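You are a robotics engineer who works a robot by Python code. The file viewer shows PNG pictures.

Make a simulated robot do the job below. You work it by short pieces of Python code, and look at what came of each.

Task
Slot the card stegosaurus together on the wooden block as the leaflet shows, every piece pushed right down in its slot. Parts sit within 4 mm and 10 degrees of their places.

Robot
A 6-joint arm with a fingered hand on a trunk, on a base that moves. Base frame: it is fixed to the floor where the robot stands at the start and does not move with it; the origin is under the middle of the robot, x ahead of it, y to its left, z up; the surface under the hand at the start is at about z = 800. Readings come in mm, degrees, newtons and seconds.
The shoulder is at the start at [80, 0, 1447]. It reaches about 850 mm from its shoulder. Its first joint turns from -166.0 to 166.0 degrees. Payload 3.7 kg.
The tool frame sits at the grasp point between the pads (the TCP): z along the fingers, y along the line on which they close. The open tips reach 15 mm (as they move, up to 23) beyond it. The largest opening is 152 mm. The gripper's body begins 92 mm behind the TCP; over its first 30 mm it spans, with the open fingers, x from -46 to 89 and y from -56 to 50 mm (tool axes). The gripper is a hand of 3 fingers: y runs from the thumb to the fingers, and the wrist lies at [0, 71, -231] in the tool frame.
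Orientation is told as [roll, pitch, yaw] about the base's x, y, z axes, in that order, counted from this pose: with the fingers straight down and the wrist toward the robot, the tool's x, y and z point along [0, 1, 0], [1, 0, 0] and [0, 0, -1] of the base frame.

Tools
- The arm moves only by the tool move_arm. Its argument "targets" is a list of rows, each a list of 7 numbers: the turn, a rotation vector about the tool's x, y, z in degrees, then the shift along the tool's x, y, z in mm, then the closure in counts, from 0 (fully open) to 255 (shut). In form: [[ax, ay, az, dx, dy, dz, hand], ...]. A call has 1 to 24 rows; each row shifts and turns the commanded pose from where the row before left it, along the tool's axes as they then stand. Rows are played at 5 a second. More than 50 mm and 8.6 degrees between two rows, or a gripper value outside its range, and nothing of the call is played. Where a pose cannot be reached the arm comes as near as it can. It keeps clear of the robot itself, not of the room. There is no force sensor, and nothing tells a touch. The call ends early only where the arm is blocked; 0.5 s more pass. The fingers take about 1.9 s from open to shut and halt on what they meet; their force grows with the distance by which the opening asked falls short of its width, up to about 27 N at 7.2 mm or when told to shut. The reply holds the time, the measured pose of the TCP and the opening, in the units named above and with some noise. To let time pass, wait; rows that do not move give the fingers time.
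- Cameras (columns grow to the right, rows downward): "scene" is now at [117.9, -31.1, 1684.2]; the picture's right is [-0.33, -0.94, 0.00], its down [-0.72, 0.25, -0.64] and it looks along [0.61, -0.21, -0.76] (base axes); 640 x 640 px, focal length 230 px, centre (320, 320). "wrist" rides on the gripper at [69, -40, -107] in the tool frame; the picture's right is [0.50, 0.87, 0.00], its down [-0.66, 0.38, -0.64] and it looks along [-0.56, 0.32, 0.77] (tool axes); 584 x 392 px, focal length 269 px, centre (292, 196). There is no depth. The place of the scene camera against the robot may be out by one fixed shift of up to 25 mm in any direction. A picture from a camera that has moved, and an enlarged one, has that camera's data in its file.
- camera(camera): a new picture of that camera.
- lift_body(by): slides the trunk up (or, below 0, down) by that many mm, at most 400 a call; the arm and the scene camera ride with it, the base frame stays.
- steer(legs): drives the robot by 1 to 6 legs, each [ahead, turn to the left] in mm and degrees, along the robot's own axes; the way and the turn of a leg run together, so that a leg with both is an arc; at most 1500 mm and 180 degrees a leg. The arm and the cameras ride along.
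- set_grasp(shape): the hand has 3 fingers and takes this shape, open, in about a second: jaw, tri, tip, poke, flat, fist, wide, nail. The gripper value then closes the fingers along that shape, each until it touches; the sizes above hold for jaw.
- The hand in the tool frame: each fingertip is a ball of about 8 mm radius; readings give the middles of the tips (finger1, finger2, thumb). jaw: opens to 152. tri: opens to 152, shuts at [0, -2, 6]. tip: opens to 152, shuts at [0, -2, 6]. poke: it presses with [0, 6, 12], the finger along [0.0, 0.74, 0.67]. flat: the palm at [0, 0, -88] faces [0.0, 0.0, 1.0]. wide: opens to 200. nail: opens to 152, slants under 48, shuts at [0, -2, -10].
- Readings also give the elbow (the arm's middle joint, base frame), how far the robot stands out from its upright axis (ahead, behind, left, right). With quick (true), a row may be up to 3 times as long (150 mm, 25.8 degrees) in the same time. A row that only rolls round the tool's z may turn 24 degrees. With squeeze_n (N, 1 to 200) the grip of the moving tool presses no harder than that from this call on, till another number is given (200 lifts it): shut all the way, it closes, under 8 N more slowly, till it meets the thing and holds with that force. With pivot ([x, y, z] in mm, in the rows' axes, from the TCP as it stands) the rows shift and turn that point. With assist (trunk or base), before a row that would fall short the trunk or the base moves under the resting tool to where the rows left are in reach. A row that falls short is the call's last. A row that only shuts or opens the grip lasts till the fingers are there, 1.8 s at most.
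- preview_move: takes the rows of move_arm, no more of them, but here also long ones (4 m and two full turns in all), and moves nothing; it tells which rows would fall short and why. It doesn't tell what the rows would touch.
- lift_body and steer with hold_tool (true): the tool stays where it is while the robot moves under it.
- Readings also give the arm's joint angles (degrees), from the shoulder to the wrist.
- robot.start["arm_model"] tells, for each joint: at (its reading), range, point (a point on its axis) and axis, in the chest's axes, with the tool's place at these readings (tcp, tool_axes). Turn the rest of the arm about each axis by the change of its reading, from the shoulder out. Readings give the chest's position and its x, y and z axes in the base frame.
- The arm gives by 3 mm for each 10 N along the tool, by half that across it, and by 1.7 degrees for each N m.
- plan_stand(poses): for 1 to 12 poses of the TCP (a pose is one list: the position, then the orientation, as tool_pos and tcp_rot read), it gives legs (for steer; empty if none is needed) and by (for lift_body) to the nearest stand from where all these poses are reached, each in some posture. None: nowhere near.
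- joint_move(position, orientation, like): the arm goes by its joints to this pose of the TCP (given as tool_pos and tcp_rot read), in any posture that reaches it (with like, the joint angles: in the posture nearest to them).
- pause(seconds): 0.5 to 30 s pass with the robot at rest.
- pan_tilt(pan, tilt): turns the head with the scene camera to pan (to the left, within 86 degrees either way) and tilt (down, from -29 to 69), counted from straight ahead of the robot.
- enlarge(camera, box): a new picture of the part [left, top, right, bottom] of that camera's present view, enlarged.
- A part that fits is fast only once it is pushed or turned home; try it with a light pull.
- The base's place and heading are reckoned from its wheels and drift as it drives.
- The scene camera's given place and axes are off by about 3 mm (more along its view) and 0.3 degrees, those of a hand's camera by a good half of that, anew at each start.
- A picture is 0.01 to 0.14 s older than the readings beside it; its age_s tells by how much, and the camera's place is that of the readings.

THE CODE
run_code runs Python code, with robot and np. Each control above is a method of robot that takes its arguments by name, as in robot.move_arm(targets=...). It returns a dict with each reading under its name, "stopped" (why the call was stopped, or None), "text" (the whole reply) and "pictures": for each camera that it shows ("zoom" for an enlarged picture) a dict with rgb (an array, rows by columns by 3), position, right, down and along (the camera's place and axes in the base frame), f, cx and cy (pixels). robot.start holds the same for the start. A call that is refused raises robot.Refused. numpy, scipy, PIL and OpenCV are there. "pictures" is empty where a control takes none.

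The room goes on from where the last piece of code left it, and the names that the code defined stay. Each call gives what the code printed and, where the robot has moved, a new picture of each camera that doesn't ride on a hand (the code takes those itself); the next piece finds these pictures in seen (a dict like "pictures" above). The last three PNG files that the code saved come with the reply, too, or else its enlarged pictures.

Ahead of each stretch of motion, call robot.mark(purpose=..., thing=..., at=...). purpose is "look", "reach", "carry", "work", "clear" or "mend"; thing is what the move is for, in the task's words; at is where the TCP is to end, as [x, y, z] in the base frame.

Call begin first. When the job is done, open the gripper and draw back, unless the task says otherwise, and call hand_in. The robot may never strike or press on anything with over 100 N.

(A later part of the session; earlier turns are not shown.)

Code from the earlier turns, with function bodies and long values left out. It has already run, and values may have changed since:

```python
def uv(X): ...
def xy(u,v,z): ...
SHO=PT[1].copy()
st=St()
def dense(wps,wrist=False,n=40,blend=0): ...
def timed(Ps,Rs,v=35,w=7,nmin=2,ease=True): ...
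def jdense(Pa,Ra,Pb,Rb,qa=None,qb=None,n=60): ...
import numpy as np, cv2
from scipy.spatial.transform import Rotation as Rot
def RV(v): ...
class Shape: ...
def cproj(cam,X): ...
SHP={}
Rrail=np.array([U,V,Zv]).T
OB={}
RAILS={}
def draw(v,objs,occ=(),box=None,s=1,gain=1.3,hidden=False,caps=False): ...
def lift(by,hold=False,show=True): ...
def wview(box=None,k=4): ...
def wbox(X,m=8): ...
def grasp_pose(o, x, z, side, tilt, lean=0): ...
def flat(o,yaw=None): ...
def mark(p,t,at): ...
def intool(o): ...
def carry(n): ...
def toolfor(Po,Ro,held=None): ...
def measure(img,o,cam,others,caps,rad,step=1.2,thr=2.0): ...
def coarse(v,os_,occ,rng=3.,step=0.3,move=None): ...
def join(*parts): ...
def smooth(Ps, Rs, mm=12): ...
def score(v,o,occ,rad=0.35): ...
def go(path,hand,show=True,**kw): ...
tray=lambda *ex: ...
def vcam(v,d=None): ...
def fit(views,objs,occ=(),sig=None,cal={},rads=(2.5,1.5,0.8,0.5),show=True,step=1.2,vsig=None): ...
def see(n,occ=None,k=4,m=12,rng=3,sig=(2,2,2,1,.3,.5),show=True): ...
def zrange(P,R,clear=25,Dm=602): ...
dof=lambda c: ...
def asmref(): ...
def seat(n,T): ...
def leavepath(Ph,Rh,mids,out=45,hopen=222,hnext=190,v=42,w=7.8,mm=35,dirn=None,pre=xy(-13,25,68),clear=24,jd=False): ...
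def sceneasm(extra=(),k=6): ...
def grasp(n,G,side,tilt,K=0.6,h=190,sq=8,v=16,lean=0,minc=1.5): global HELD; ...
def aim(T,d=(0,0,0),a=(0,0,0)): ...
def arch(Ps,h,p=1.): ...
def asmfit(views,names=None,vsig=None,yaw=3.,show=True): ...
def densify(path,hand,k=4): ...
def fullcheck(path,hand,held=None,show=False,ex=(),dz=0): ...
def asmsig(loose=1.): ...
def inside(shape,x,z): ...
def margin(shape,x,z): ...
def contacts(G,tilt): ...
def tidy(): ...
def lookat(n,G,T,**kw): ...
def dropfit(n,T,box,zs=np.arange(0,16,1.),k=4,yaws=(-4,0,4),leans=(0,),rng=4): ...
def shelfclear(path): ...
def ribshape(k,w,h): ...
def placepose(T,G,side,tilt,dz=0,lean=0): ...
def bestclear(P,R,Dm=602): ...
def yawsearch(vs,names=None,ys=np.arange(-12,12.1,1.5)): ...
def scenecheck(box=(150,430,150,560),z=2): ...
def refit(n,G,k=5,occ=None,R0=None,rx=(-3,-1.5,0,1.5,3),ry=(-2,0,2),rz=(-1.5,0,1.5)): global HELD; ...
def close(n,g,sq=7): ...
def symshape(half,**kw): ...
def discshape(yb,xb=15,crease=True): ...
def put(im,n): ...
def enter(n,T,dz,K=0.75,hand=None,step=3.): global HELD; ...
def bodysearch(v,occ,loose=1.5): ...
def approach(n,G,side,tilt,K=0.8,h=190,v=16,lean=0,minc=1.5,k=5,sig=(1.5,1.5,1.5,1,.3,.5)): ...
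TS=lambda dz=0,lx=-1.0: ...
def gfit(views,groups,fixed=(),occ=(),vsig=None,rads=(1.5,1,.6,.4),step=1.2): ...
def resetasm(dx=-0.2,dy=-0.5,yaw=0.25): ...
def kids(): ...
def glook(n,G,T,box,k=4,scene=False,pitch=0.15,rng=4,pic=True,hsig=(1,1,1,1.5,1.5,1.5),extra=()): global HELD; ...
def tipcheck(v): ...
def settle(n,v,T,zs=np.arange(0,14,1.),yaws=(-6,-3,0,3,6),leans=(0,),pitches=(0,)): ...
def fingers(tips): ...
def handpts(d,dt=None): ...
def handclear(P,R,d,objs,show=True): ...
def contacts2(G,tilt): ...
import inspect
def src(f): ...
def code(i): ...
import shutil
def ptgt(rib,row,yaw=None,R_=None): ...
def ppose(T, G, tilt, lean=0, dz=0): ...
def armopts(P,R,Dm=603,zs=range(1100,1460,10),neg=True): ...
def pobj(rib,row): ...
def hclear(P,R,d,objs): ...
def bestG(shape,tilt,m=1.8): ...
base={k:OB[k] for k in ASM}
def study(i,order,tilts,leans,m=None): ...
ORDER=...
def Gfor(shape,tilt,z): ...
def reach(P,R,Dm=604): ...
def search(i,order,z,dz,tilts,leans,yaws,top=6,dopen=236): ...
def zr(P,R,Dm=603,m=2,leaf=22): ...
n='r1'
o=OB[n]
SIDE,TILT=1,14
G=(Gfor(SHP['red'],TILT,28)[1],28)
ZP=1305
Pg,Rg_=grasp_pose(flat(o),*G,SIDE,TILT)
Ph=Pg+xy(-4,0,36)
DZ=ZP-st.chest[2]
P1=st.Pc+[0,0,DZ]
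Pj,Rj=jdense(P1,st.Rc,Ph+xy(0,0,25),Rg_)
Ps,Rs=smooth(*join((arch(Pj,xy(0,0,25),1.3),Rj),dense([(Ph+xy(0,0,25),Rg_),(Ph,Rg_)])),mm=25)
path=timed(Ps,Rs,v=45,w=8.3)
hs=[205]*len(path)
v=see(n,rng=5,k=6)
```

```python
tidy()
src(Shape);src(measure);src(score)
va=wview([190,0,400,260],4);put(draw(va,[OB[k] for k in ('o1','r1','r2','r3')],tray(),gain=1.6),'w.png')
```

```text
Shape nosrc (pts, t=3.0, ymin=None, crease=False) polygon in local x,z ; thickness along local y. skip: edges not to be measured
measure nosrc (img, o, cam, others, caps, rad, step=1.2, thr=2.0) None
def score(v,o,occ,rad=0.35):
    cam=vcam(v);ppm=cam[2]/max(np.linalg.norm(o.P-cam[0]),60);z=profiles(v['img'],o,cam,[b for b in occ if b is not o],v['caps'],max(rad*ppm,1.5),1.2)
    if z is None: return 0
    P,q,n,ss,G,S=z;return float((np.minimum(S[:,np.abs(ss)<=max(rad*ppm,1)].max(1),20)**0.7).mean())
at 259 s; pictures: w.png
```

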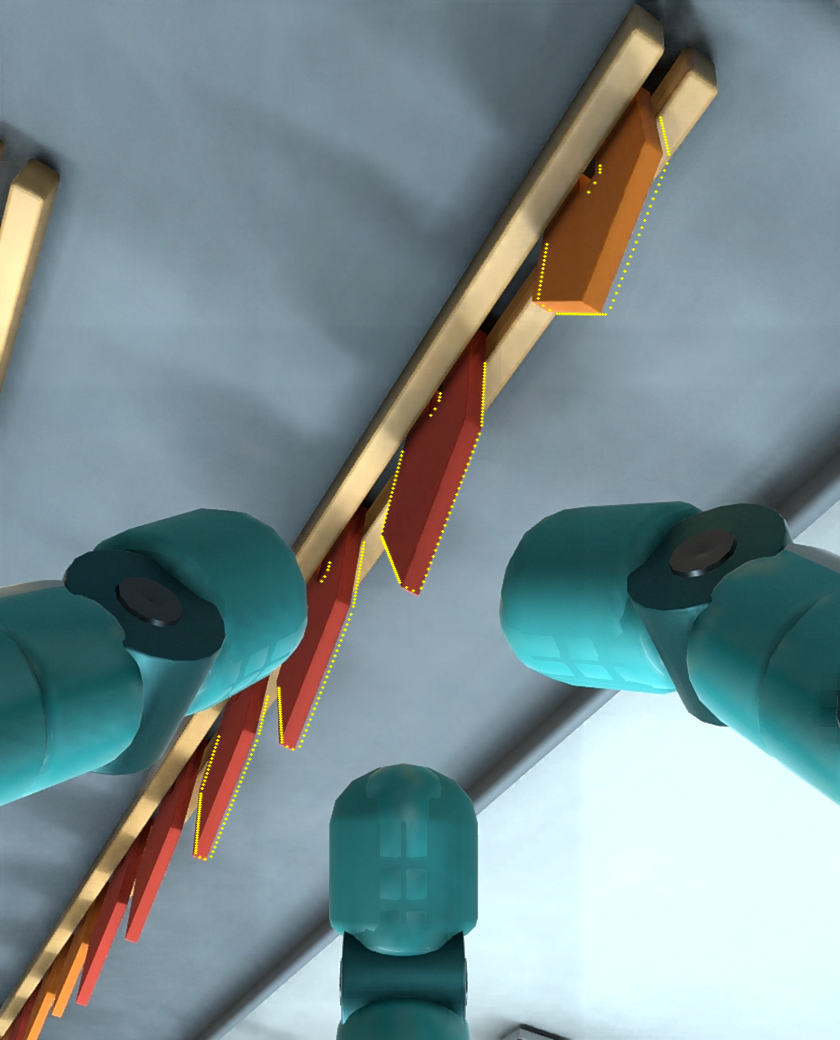

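```python
from scipy.optimize import least_squares
def plate(p,**kw):
    xb,xs,zs,zt=p;return symshape([(1.8,0),(1.8,-7),(3.4,-11),(xb,-11),(xs,zs),(0,zt)],crease=True,**kw)
def platepts(p):
    xb,xs,zs,zt=p;h=[(1.8,0),(1.8,-7),(3.4,-11),(xb,-11),(xs,zs),(0,zt)];return np.array(h+[(-x,y) for x,y in h[::-1] if x!=0],float)
def onedges(poly,P):
    A=poly;B=np.roll(poly,-1,0);X=P[:,[0,2]];d=B-A
    t=np.clip(((X[:,None]-A)*d).sum(2)/(d*d).sum(1),0,1);e=np.linalg.norm(A+t[...,None]*d-X[:,None],axis=2).argmin(1);return e,t[np.arange(len(X)),e]
def shapefit(views,names,p0,psig=(1,1,1.5,1.5),sig=(2,2,.3,.7,.2,.4),occ=None,rads=(1.5,1,.6,.4)):
    p=np.array(p0,float);B={k:(OB[k].P.copy(),OB[k].R.copy()) for k in names};x=np.zeros(4+6*len(names));sg=np.r_[psig,np.tile(sig,len(names))]
    def app(x):
        y=x*sg
        for i,k in enumerate(names): OB[k].P=B[k][0]+B[k][1]@y[4+6*i:7+6*i];OB[k].R=B[k][1]@RV(y[7+6*i:10+6*i])
        return np.array(p0)+y[:4]
    for rad in rads:
        p=app(x);sh=plate(p);ms=[]
        for k in names: OB[k].shape=sh
        for v in views:
            cam=vcam(v)
            for k in names:
                o=OB[k];ppm=cam[2]/np.linalg.norm(o.P-cam[0]);m=measure(v['img'],o,cam,[b for b in (tray() if occ is None else occ) if b is not o],v['caps'],max(rad*ppm,1.6),0.8)
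                if m is not None and len(m['P'])>2: ms.append((cam,k,m,ppm,*onedges(platepts(p),m['P'])))
        def rs(x):
            poly=platepts(app(x));out=[]
            for cam,k,m,ppm,e,t in ms:
                X=poly[e]*(1-t[:,None])+np.roll(poly,-1,0)[e]*t[:,None];P=np.c_[X[:,0],m['P'][:,1],X[:,1]]
                r=np.sum((cproj(cam,OB[k].P+P@OB[k].R.T)-m['q'])*m['n'],1)/np.hypot(0.5,0.1*ppm);out.append(r/np.sqrt(1+(r/2)**2)/1.7)
            return np.concatenate(out+[x])
        s=least_squares(rs,x);x=s.x
    p=app(x);sh=plate(p)
    for k in names: OB[k].shape=sh
    sd=np.sqrt(np.diag(np.linalg.inv(s.jac.T@s.jac)))*sg
    print('shape',p,'sd',sd[:4],[(k,len(m['P'])) for _,k,m,*_ in ms])
    for k in names: print('  ',k,uv(OB[k].P),np.degrees(Rot.from_matrix(Rrail.T@OB[k].R).as_rotvec()))
    return p
for k in ('o1','r1','r2','r3','r4','r5'):
    u_=uv(OB[k].P);OB[k].P=xy(u_[0],-109.9,813.4);OB[k].R=Rrail.copy()
vb=wview([200,60,345,240],6)
PR=shapefit([vb],['r1','r2','r3','r4','r5'],(10,13,18,42))
vo=wview([310,0,385,90],6)
PO=shapefit([vo],['o1'],(10,12,11.4,30))
a=draw(vb,[OB[k] for k in ('r1','r2','r3','r4','r5')],tray(),gain=1.7);b=draw(vo,[OB['o1']],tray(),gain=1.6)
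put(a,'w.png');put(b,'w0.png')
```

```text
shape [10.22 12.91 17.05 41.54] sd [0.15 0.08 0.22 0.2 ] [('r1', 212), ('r2', 174), ('r3', 140), ('r4', 199), ('r5', 121)]
   r1 [ 716.68 -109.46  813.22] [ 0.13 -0.07 -0.2 ]
   r2 [ 759.79 -109.58  813.27] [-0.07  0.04 -0.17]
   r3 [ 803.29 -109.55  813.32] [-0.07 -0.   -0.04]
   r4 [ 847.09 -110.16  813.41] [-0.1   0.04 -0.21]
   r5 [ 890.05 -110.2   813.5 ] [-0.09  0.02 -0.02]
shape [10.46 12.14  9.33 28.27] sd [0.12 0.07 0.35 0.39] [('o1', 202)]
   o1 [ 675.19 -109.25  813.23] [ 0.02  0.03 -0.18]
at 259 s; pictures: w.png, w0.png
```

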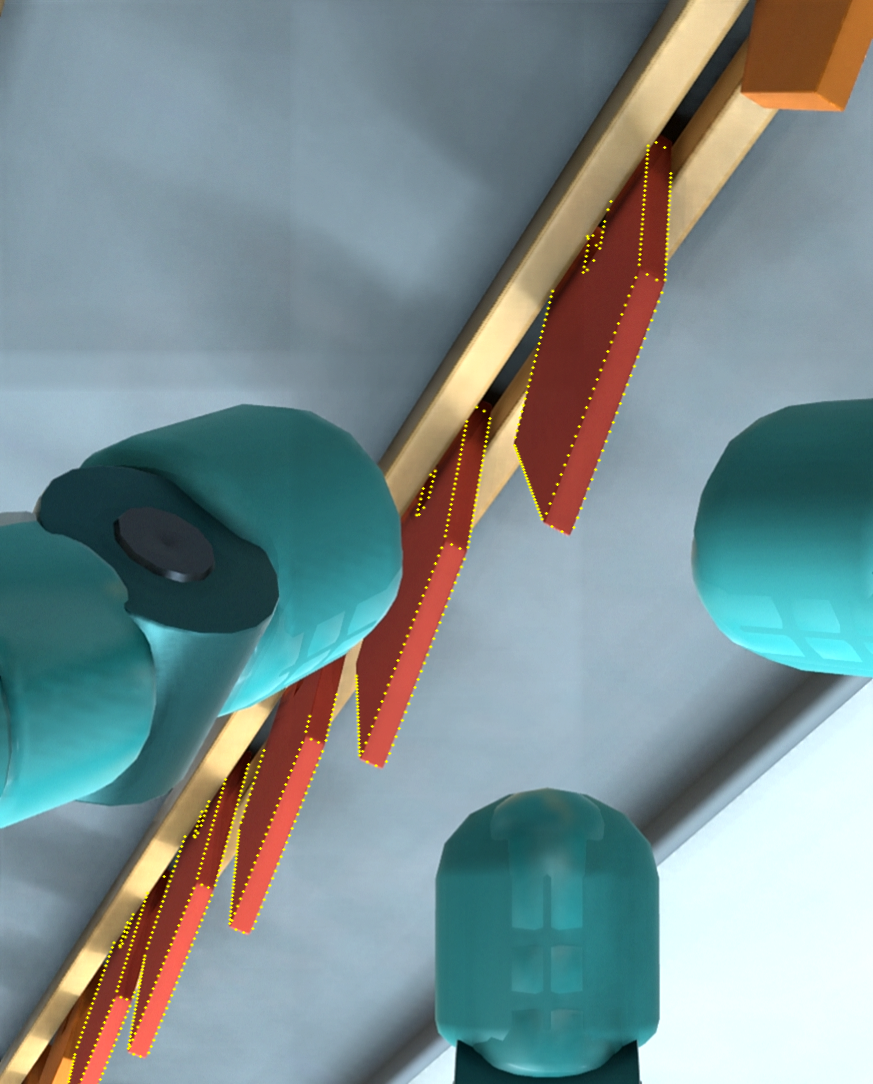

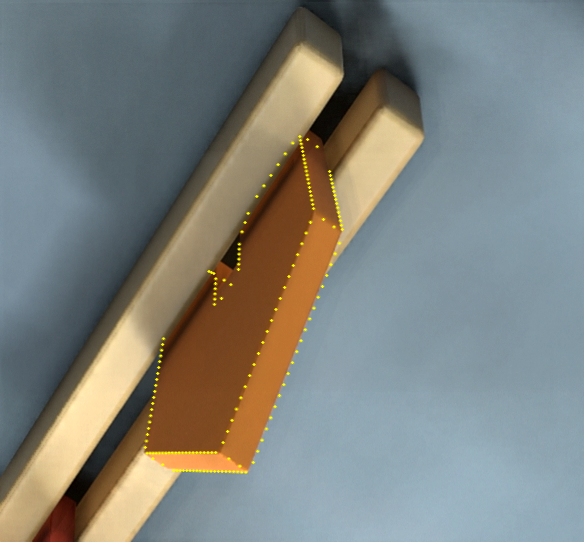

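```python
ims=[]
for k in ('o1','r1','r2'):
    o=OB[k];c=cproj(vcam(wview([0,0,584,392],1)),o.P) if False else None
    X=[o.P+o.R@[x,y,z] for x in (-7,7) for y in (-3,3) for z in (-11,5)]
    vv=wview(wbox(X,1),6);a=draw(vv,[],gain=2.0);cam=vcam(vv);f=3
    a=cv2.resize(a,None,fx=f,fy=f,interpolation=cv2.INTER_CUBIC)
    for z in (0,-2,-4):
        p_=[cproj(cam,o.P+o.R@[x,-1.5,z])*f+(f-1)/2 for x in (-1.8,1.8)]
        for q in p_: cv2.circle(a,tuple(np.round(q).astype(int)),2,(255,255,0) if z==0 else (0,255,0),-1)
    print(a.shape);ims.append(cv2.resize(a,(int(a.shape[1]*520/a.shape[0]),520)))
put(np.hstack(ims),'w.png')
```

```text
(1176, 1752, 3)
(1176, 1752, 3)
(1176, 1752, 3)
at 259 s; pictures: w.png
```

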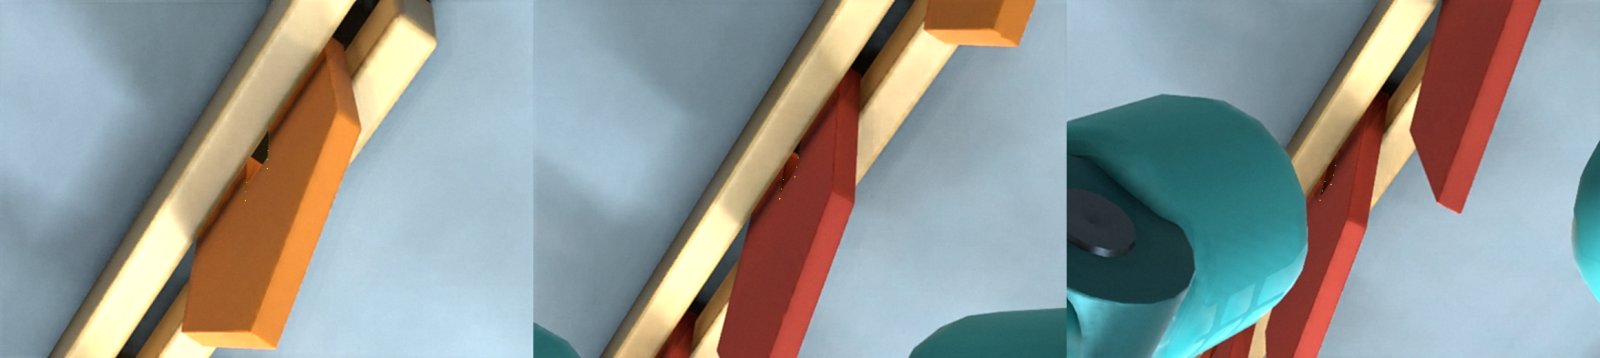

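```python
def zoomat(v,X,r=45,f=5,gain=2.0,pts=(),objs=(),occ=()):
    cam=vcam(v);c=cproj(cam,X);a=draw(v,[],gain=gain);x0,y0=int(max(c[0]-r,0)),int(max(c[1]-r,0))
    a=cv2.resize(a[y0:y0+2*r,x0:x0+2*r],None,fx=f,fy=f,interpolation=cv2.INTER_CUBIC)
    for q,col in pts: cv2.circle(a,tuple(np.round((cproj(cam,q)-[x0,y0])*f+(f-1)/2).astype(int)),2,col,-1)
    return a
ims=[]
for k,vv in (('o1',vo),('r1',vb),('r2',vb)):
    o=OB[k];ims.append(zoomat(vv,o.P-[0,0,2],r=50,pts=[(o.P+o.R@[x,-1.5,z],(255,255,0) if z==0 else (0,255,0)) for x in (-1.8,1.8) for z in (0,-2,-4)]))
put(np.hstack(ims),'w.png')
```

```text
at 259 s; pictures: w.png
```

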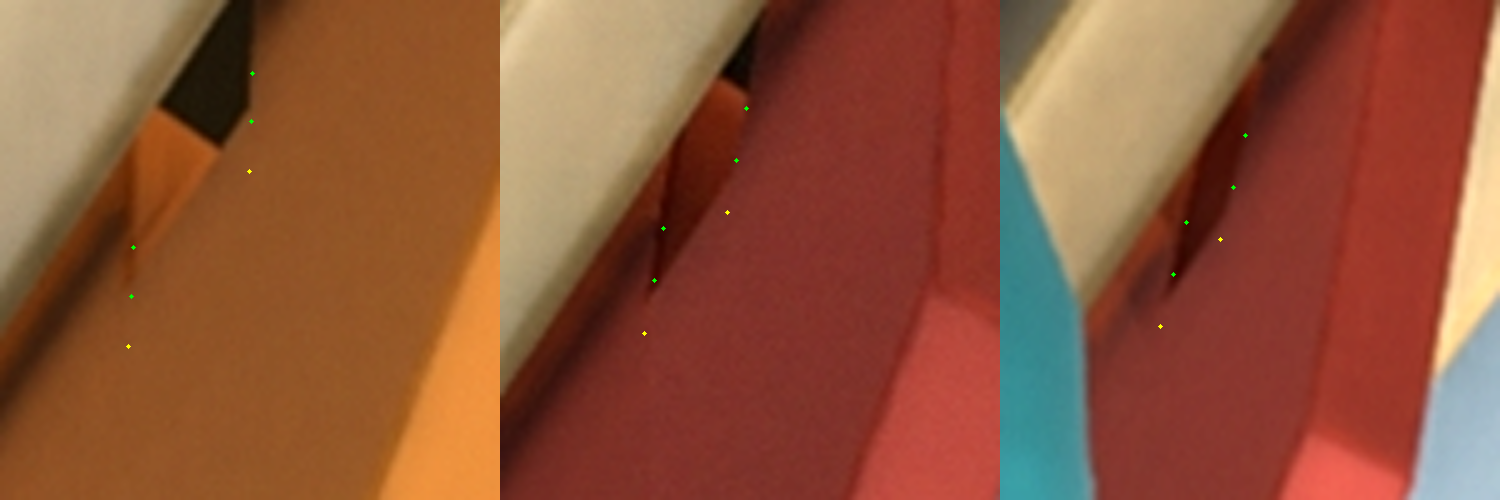

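```python
def platepts(p):
    xb,xs,zs,zt,d=p;h=[(1.8,0),(1.8,-d+4),(3.4,-d),(xb,-d),(xs,zs),(0,zt)];return np.array(h+[(-x,y) for x,y in h[::-1] if x!=0],float)
def plate(p): return Shape([tuple(x) for x in platepts(p)],crease=True)
s_=inspect.getsource(shapefit).replace('psig=(1,1,1.5,1.5)','psig=(.5,.5,1,1,1.5)').replace('np.zeros(4+','np.zeros(5+').replace('y[4+6*i:7+6*i]','y[5+6*i:8+6*i]').replace('y[7+6*i:10+6*i]','y[8+6*i:11+6*i]').replace('y[:4]','y[:5]').replace('sd[:4]','sd[:5]')
exec(s_)
for k in ('r1','r2','r3','r4','r5'): OB[k].P=OB[k].P-[0,0,1.1]
OB['o1'].P=OB['o1'].P-[0,0,2.2]
PR=shapefit([vb],['r1','r2','r3','r4','r5'],(10.2,12.9,18.2,42.6,9.5),rads=(.8,.5,.3))
PO=shapefit([vo],['o1'],(10.3,12.1,11.6,30.5,9),rads=(.8,.5,.3))
ims=[]
for k,vv,p in (('o1',vo,PO),('r1',vb,PR),('r2',vb,PR)):
    o=OB[k];ims.append(zoomat(vv,o.P-[0,0,2],r=65,f=4,pts=[(o.P+o.R@[x,y,z],(255,255,0) if y<0 else (0,255,0)) for x,z in platepts(p) for y in (-1.5,1.5)]))
put(np.hstack(ims),'w.png')
```

```text
shape [10.27 12.99 17.12 41.82 10.74] sd [0.15 0.09 0.36 0.3  0.5 ] [('r1', 211), ('r2', 171), ('r3', 138), ('r4', 188), ('r5', 107)]
   r1 [ 717.49 -109.14  812.01] [ 0.14 -0.08 -0.33]
   r2 [ 760.97 -109.24  812.02] [-0.05  0.07 -0.3 ]
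   r3 [ 804.73 -109.24  812.15] [-0.06 -0.   -0.12]
   r4 [ 848.92 -109.84  812.22] [-0.08  0.06 -0.29]
   r5 [ 892.04 -109.93  812.45] [-0.12  0.03 -0.04]
shape [10.47 12.19 11.23 30.2   9.2 ] sd [0.12 0.07 0.48 0.45 0.63] [('o1', 200)]
   o1 [ 675.37 -109.13  810.86] [ 0.04  0.08 -0.23]
at 259 s; pictures: w.png
```

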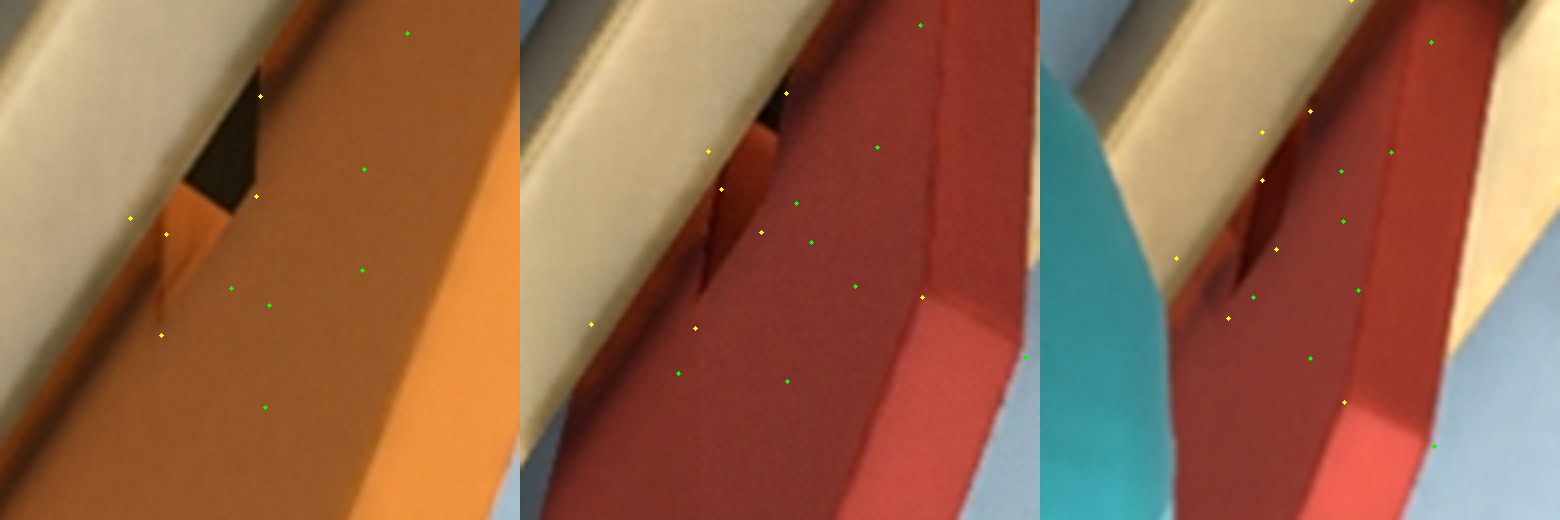

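```python
PR=(10.1,12.9,18,42,12);PO=(10.1,12,11.4,30,12);SHP['red']=plate(PR);SHP['orange']=plate(PO)
for k,u_ in zip(('o1','r1','r2','r3','r4','r5','o2','o3','r6','o4'),674+42.8*np.arange(10)):
    OB[k].shape=SHP['red' if k[0]=='r' else 'orange'];OB[k].P=xy(u_,-109.8,814);OB[k].R=Rrail.copy()
coarse(vb,[OB[k] for k in ('r1','r2','r3')],tray(),2,0.3)
fit([vb],{k:OB[k] for k in ('r1','r2','r3','r4')},tray(),{'*':[1.5,1.5,1.5,.6,.2,.4]},rads=(1.2,.8,.5,.3))
o=OB['r1'];put(draw(vb,[OB[k] for k in ('r1','r2','r3','r4')],tray(),gain=1.7),'w0.png')
```

```text
r1 [ 716.13 -109.69  813.07] rot [0.14 0.03 0.05] sd [0.39 0.16 0.55 0.11 0.17 0.19] [(0, 134, 150)]
r2 [ 759.67 -109.58  812.64] rot [ 0.06 -0.    0.01] sd [0.65 0.19 0.65 0.12 0.19 0.26] [(0, 112, 125)]
r3 [ 802.52 -109.74  813.28] rot [-0.13  0.01  0.1 ] sd [1.15 0.26 0.74 0.16 0.2  0.19] [(0, 91, 93)]
r4 [ 846.05 -110.29  813.49] rot [-0.02  0.01  0.11] sd [1.21 0.21 0.64 0.11 0.2  0.19] [(0, 124, 142)]
at 259 s; pictures: w0.png
```

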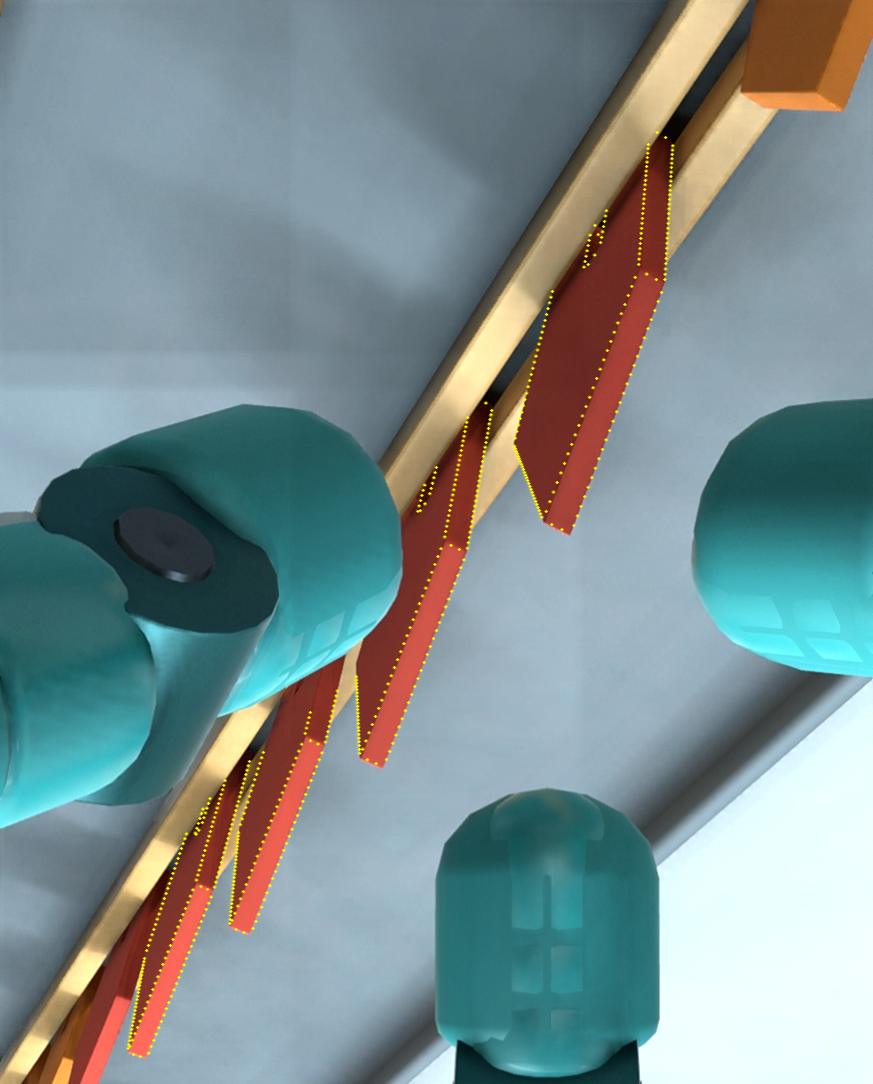

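```python
n='r1';o=OB[n];m_,x_=Gfor(SHP['red'],TILT,29);G=(x_,29);print(m_,G)
g=approach(n,G,SIDE,TILT,h=205,k=6)
```

```text
0.25933168546495455 (np.float64(-1.25), 29)
  rows 3 maxD 407.3 viol 0.0 leaf 57 wall 326 elbowz 894 jump 2
  hand {'r1': (7.5, 2, 0), 'o1': (8.8, 2, 0), 'r2': (11.6, 2, 30)} | piece 
grip point on piece [-1.16 -0.98 28.8 ] wanted (np.float64(-1.25), 29) P-cmd [ 3.44 -3.43 -0.2 ] piece [ 716.97 -109.04  813.58]
at 260 s; pictures: scene, w.png
```

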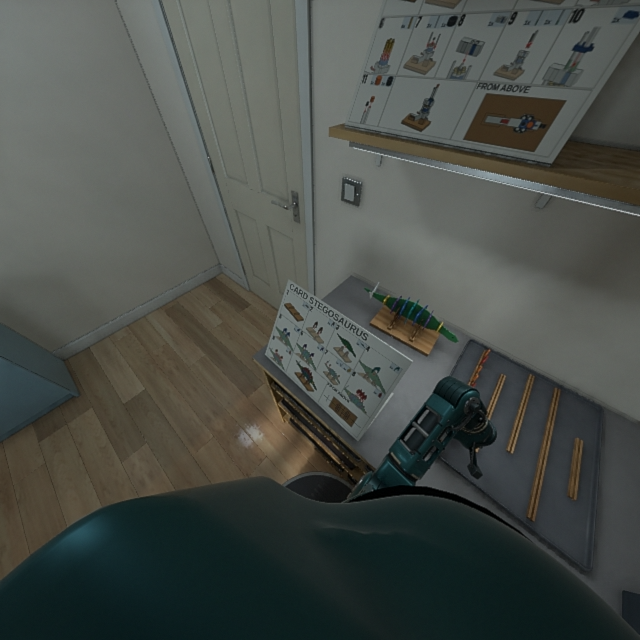

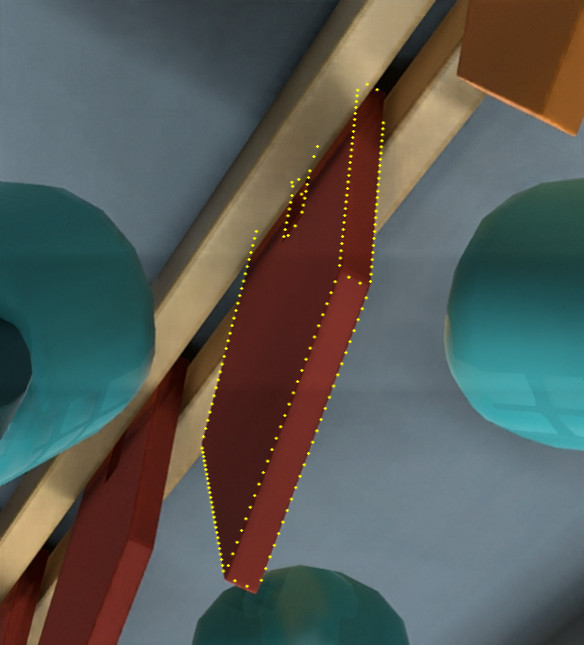

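```python
for k,dv in (('r1R',-4.4),('r1L',4.4)): RAILS[k].P=xy(864.5,-109.4+dv,802.3)
G=close(n,g,7);print(G)
```

```text
t 261.7 P [ 714.3  -106.3   848.69] P-cmd [ 3.38 -3.28  0.27] rot-cmd [ 0.24 -0.37 -0.02] w 0.7 tips [[7.1, 4.0, 7.4], [-7.9, 4.6, 7.3], [0.2, -12.6, 7.2]] q [5.4, 9.3, 0.0, 110.1, -39.4, -99.2, -102.8] chest [ 242.17  -14.37 1305.7 ]
scores [4.62, 4.59, 4.56, 4.48] grip in tool [-0.17 -3.    6.55] turned [-0.1   0.58  1.49]
grip point [-1.49 -0.7  29.29] [0.1  0.65 1.45]
(np.float64(-1.4864653978560527), np.float64(29.287755501657138))
at 262 s; pictures: scene, w.png
```

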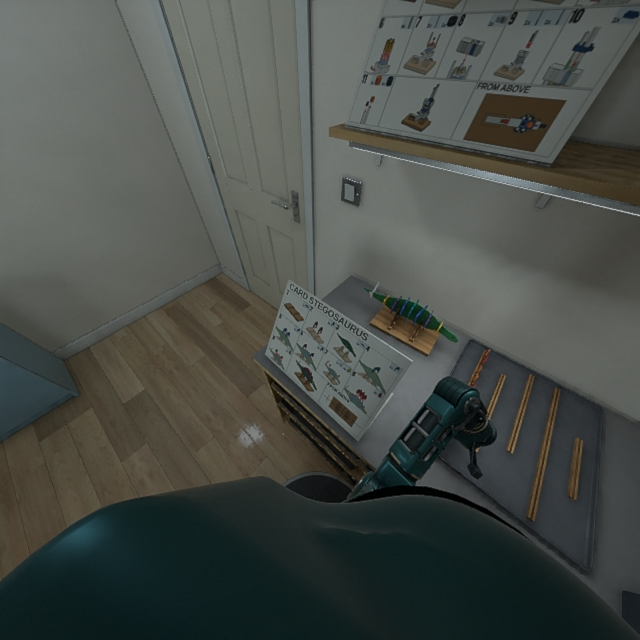

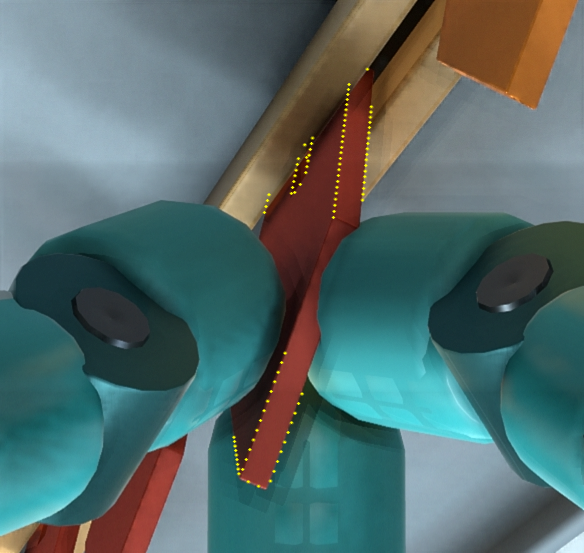

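```python
def pT(rib,row,lean=0,yaw=0): return aim(ptgt(rib,row),a=(-lean,0,yaw))
def pcarry(n,T,dz=30,up=18,back=xy(-14,-22,24),arc=xy(0,0,0),p=1.,mm=25,v=44,w=8.3):
    Pt,Rt=toolfor(*T);Ph=Pt+[0,0,dz];P1=st.Pc+OB[n].R[:,2]*up;P2=P1+[0,0,22]
    Pj,Rj=jdense(P2,st.Rc,Ph+back,Rt)
    Ps,Rs=smooth(*join(dense([(st.Pc,st.Rc),(P1,st.Rc),(P2,st.Rc)]),(arch(Pj,arc,p),Rj),dense([(Ph+back,Rt),(Ph,Rt)])),mm=mm)
    return timed(Ps,Rs,v=v,w=w)
o.R=o.R@RV([0,0,-0.7]);HELD=intool(o)
RIB,ROW,LEAN='blueN',-1,0
T=pT(RIB,ROW,LEAN);path=pcarry(n,T)
rep,b,bh=fullcheck(path,255,held=n,show=True);print([uv(p[0]).round().tolist() for p in path],np.round(rep[:,5]))
```

```text
u v z  D viol leaf wall elbowz | joints
   [711, -103, 862, 400, 0, 60, 333, 896, 5, 10, 112, -40, -102, -104]
   [745, -79, 891, 409, 0, 58, 290, 911, 3, 17, 110, -36, -103, -114]
   [792, -41, 901, 443, 0, 39, 253, 931, 0, 24, 101, -29, -98, -122]
   [835, 2, 918, 475, 0, 22, 216, 956, -2, 32, 91, -22, -93, -131]
   [874, 50, 943, 506, 0, 11, 178, 988, -5, 40, 81, -14, -88, -141]
   [907, 102, 976, 534, 0, 12, 138, 1026, -8, 49, 71, -6, -82, -151]
   [934, 160, 1018, 559, 0, 30, 96, 1071, -11, 58, 60, 3, -76, -161]
   [952, 193, 1003, 584, 0, 49, 93, 1096, -13, 63, 45, 3, -66, -162]
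   [952, 193, 1003, 584, 0, 49, 93, 1096, -13, 63, 45, 3, -66, -162]
  rows 15 maxD 584.3 viol 0.0 leaf 9 wall 93 elbowz 896 jump 9
  hand {'o1': (15.0, 0, 5)} | piece {'blueN': (7.1, 59), 'body': (12.7, 59), 'teal': (13.0, 54), 'o1': (14.6, 0), 'blueF': (16.4, 47), 'r2': (17.7, 8)}
[[711.0, -103.0, 862.0], [720.0, -97.0, 888.0], [745.0, -79.0, 891.0], [769.0, -61.0, 895.0], [792.0, -41.0, 901.0], [814.0, -20.0, 908.0], [835.0, 2.0, 918.0], [855.0, 25.0, 929.0], [874.0, 50.0, 943.0], [891.0, 75.0, 958.0], [907.0, 102.0, 976.0], [922.0, 130.0, 996.0], [934.0, 160.0, 1018.0], [947.0, 184.0, 1013.0], [952.0, 193.0, 1003.0]] [60. 66. 58. 48. 39. 30. 22. 16. 11.  9. 12. 20. 30. 42. 49.]
at 262 s; pictures: none, as the robot has not moved
```

```python
for arc,p in ((xy(0,0,50),1),(xy(0,0,70),1),(xy(20,-20,60),1),(xy(0,-30,60),1),(xy(0,0,70),1.2),(xy(0,0,85),1)):
    path=pcarry(n,T,arc=arc,p=p,back=xy(-10,-16,22));rep,b,bh=fullcheck(path,255,held=n);print(uv(arc),p,np.round(rep[:,5]),rep[:,2].max(),rep[:,-2].min(),rep[:,-1].min())
```

```text
rows 15 maxD 584.3 viol 0.0 leaf 19 wall 92 elbowz 896 jump 8
  hand {'o1': (15.0, 0, 5)} | piece {'blueN': (7.1, 59), 'body': (12.7, 59), 'teal': (14.2, 54), 'o1': (14.6, 0), 'r2': (19.3, 5)}
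[ 0.  0. 50.] 1 [60. 67. 62. 54. 47. 39. 32. 25. 21. 19. 20. 25. 33. 43. 49.] 1020.9007930937751 -105.73961053330561 -162.36880947123947
  rows 15 maxD 584.3 viol 0.0 leaf 23 wall 89 elbowz 896 jump 8
  hand {'o1': (15.0, 0, 5)} | piece {'blueN': (7.1, 59), 'body': (12.7, 59), 'teal': (14.2, 56), 'o1': (14.6, 0), 'r2': (19.5, 5)}
[ 0.  0. 70.] 1 [60. 67. 64. 57. 50. 42. 35. 29. 25. 23. 24. 26. 34. 43. 49.] 1024.0065957496865 -106.4027156069358 -162.36968121734887
  rows 15 maxD 584.3 viol 0.0 leaf 29 wall 90 elbowz 896 jump 7
  hand {'o1': (15.0, 0, 5)} | piece {'blueN': (7.1, 59), 'body': (12.7, 59), 'teal': (14.2, 56), 'o1': (14.6, 0), 'r2': (15.7, 9)}
[ 20. -20.  60.] 1 [60. 68. 66. 61. 55. 49. 43. 37. 33. 30. 29. 30. 35. 43. 49.] 1022.6475424892869 -105.66966040282281 -162.37207150404456
  rows 15 maxD 584.3 viol 0.0 leaf 26 wall 91 elbowz 896 jump 8
  hand {'o1': (15.0, 0, 5)} | piece {'blueN': (7.1, 59), 'body': (12.7, 59), 'teal': (14.2, 56), 'o1': (14.6, 0), 'r2': (16.6, 9)}
[  0. -30.  60.] 1 [60. 69. 70. 67. 63. 57. 51. 43. 36. 30. 27. 26. 33. 43. 49.] 1022.8729072709264 -105.65794092615893 -162.37319252604158
  rows 15 maxD 584.3 viol 0.0 leaf 24 wall 87 elbowz 896 jump 8
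  hand {'o1': (15.0, 0, 5)} | piece {'blueN': (7.1, 59), 'body': (12.7, 59), 'teal': (14.2, 56), 'o1': (14.6, 0), 'r2': (19.1, 5)}
[ 0.  0. 70.] 1.2 [60. 67. 62. 54. 47. 40. 34. 29. 25. 24. 24. 27. 34. 43. 49.] 1026.9307543582406 -105.63206496918416 -162.36878325859547
  rows 15 maxD 584.3 viol 0.0 leaf 24 wall 85 elbowz 896 jump 8
  hand {'o1': (15.0, 0, 5)} | piece {'blueN': (7.1, 59), 'body': (12.7, 59), 'teal': (14.2, 57), 'o1': (14.6, 0), 'r2': (19.6, 1)}
[ 0.  0. 85.] 1 [60. 68. 66. 59. 52. 45. 37. 31. 27. 25. 24. 27. 34. 43. 49.] 1029.1776762842821 -107.51528915670262 -162.37104960193506
at 262 s; pictures: none, as the robot has not moved
```

```python
path=pcarry(n,T,arc=xy(28,-25,62),back=xy(-8,-16,22));rep,b,bh=fullcheck(path,255,held=n);assert rep[:,5].min()>27 and rep[:,4].max()==0
mark('carry','red plate',toolfor(*T)[0]+[0,0,4])
r=go(path,255);carry(n)
G=refit(n,G,k=6,occ=list(asmref().values()),rx=(-6,-4,-2,0,2,4,6));shutil.copy('w.png','w0.png')
v,vs=glook(n,G,lambda:ptgt(RIB,ROW),[120,0,480,330],scene=True)
```

```text
rows 15 maxD 584.3 viol 0.0 leaf 32 wall 90 elbowz 896 jump 6
  hand {'o1': (15.0, 0, 5)} | piece {'blueN': (7.1, 59), 'body': (12.7, 59), 'r2': (14.2, 9), 'teal': (14.2, 56), 'o1': (14.6, 0)}
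t 265.2 P [ 954.66  192.31 1006.18] P-cmd [ 2.65 -0.69  2.97] rot-cmd [ 0.37 -0.34  0.15] w 1.2 tips [[6.6, 4.0, 5.2], [-6.7, 3.4, 6.2], [-0.3, -10.8, 7.9]] q [-12.8, 62.7, 0.0, 45.5, 3.9, -65.5, -162.5] chest [ 242.17  -14.37 1305.7 ]
scores [5.96, 5.96, 5.96, 5.95] grip in tool [-0.43 -3.09  6.2 ] turned [3.9  2.59 0.21]
grip point [-1.96 -0.6  29.39] [ 0.85  4.31 92.7 ]
scene shift at objects [-1.71  3.6   1.28]
fit (1487, 1646) view [-1.59  0.89 -1.05] P-cmd [1.14 0.22 1.89] body [-0.05  0.84  0.05] [-0.45  0.05 -0.76]
  REL [-0.15 -0.92 31.9 ] [3.53 2.33 0.57] grip [-2.08 -0.64 29.46]
at 265 s; pictures: scene, w0.png, w.png, s.png
```

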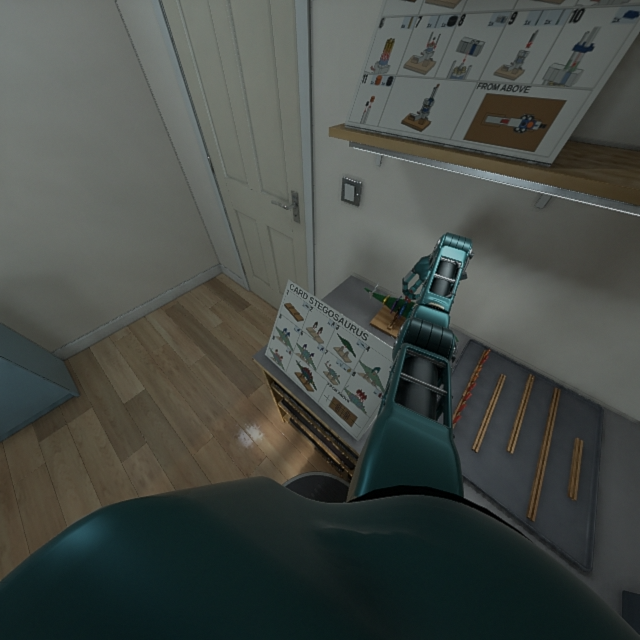

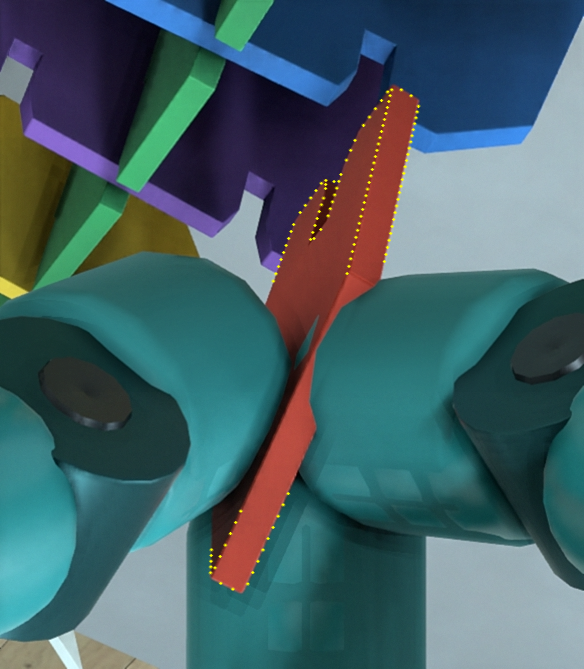

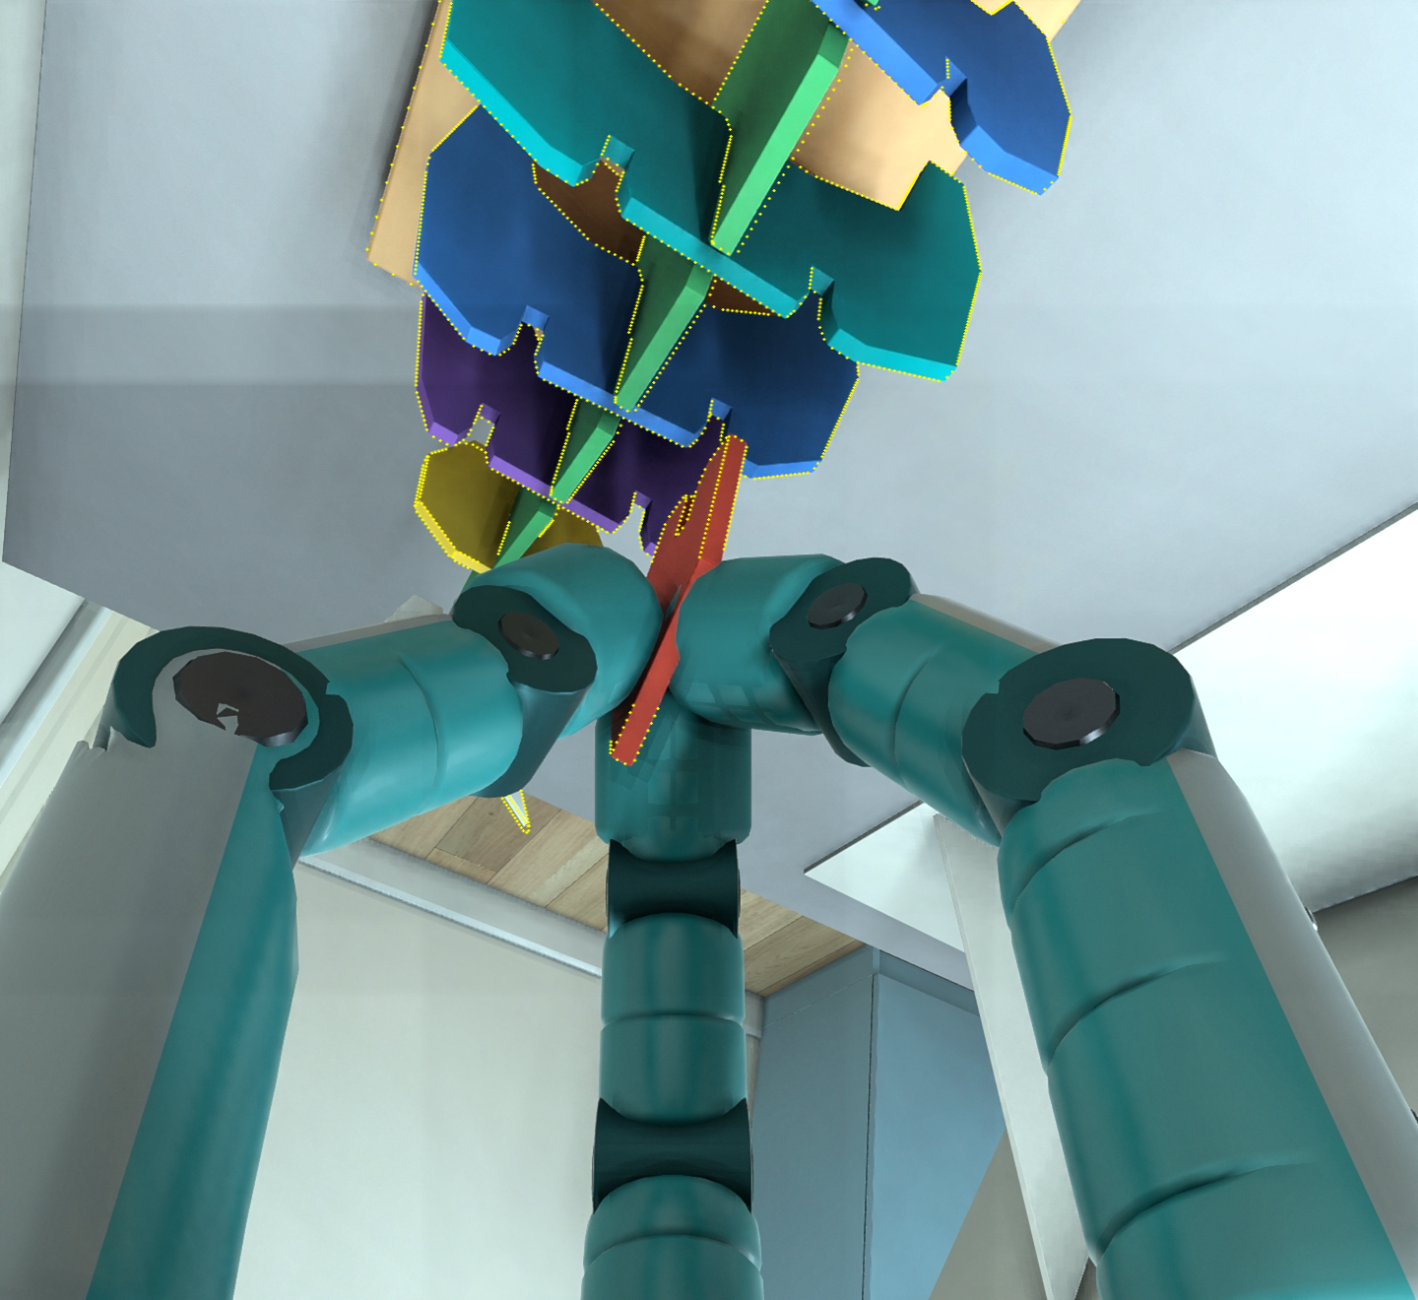

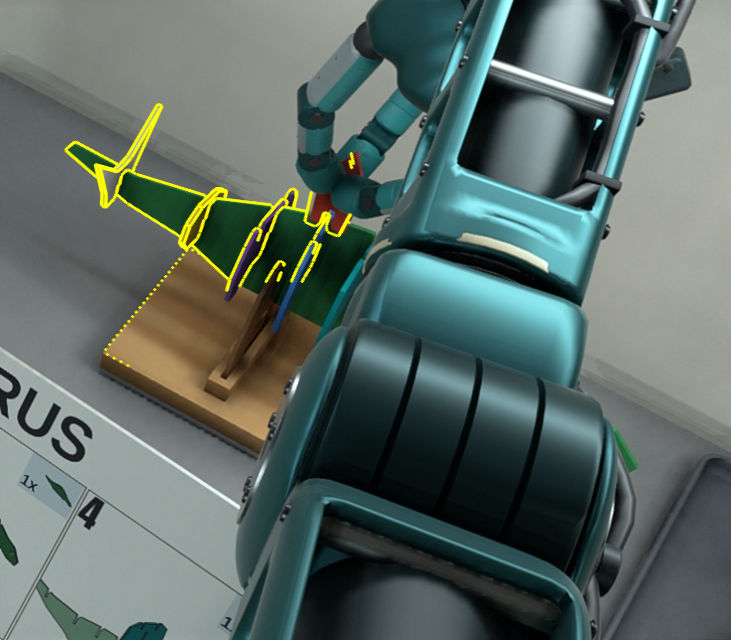

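```python
T=pT(RIB,ROW,0)
r=enter(n,T,15.5,step=6)
v,vs=glook(n,G,lambda:ptgt(RIB,ROW),[170,0,420,230],scene=True,k=5)
```

```text
rows 4 maxD 569.0 viol 0.0 leaf 24 wall 100 elbowz 1060 jump 1
t 266.4 P [948.89 189.27 989.98] P-cmd [-1.32 -2.58  1.58] rot-cmd [-0.18  0.06  0.07] w 1.2 tips [[6.6, 4.0, 5.2], [-6.7, 3.4, 6.2], [-0.3, -10.8, 7.9]] q [-12.2, 55.6, 0.0, 55.8, 5.2, -64.6, -162.1] chest [ 241.99  -14.51 1305.7 ]
scene shift at objects [-2.85  3.26  1.35]
fit (1500, 1706) view [-1.51  1.87 -1.46] P-cmd [-1.68 -0.78 -0.46] body [ 0.05 -0.29  0.06] [-1.24  0.05 -0.61]
  REL [-1.23  1.47 15.6 ] [ 0.3   0.04 -0.42] grip [-1.67 -0.52 29.18]
at 266 s; pictures: scene, w.png, s.png
```

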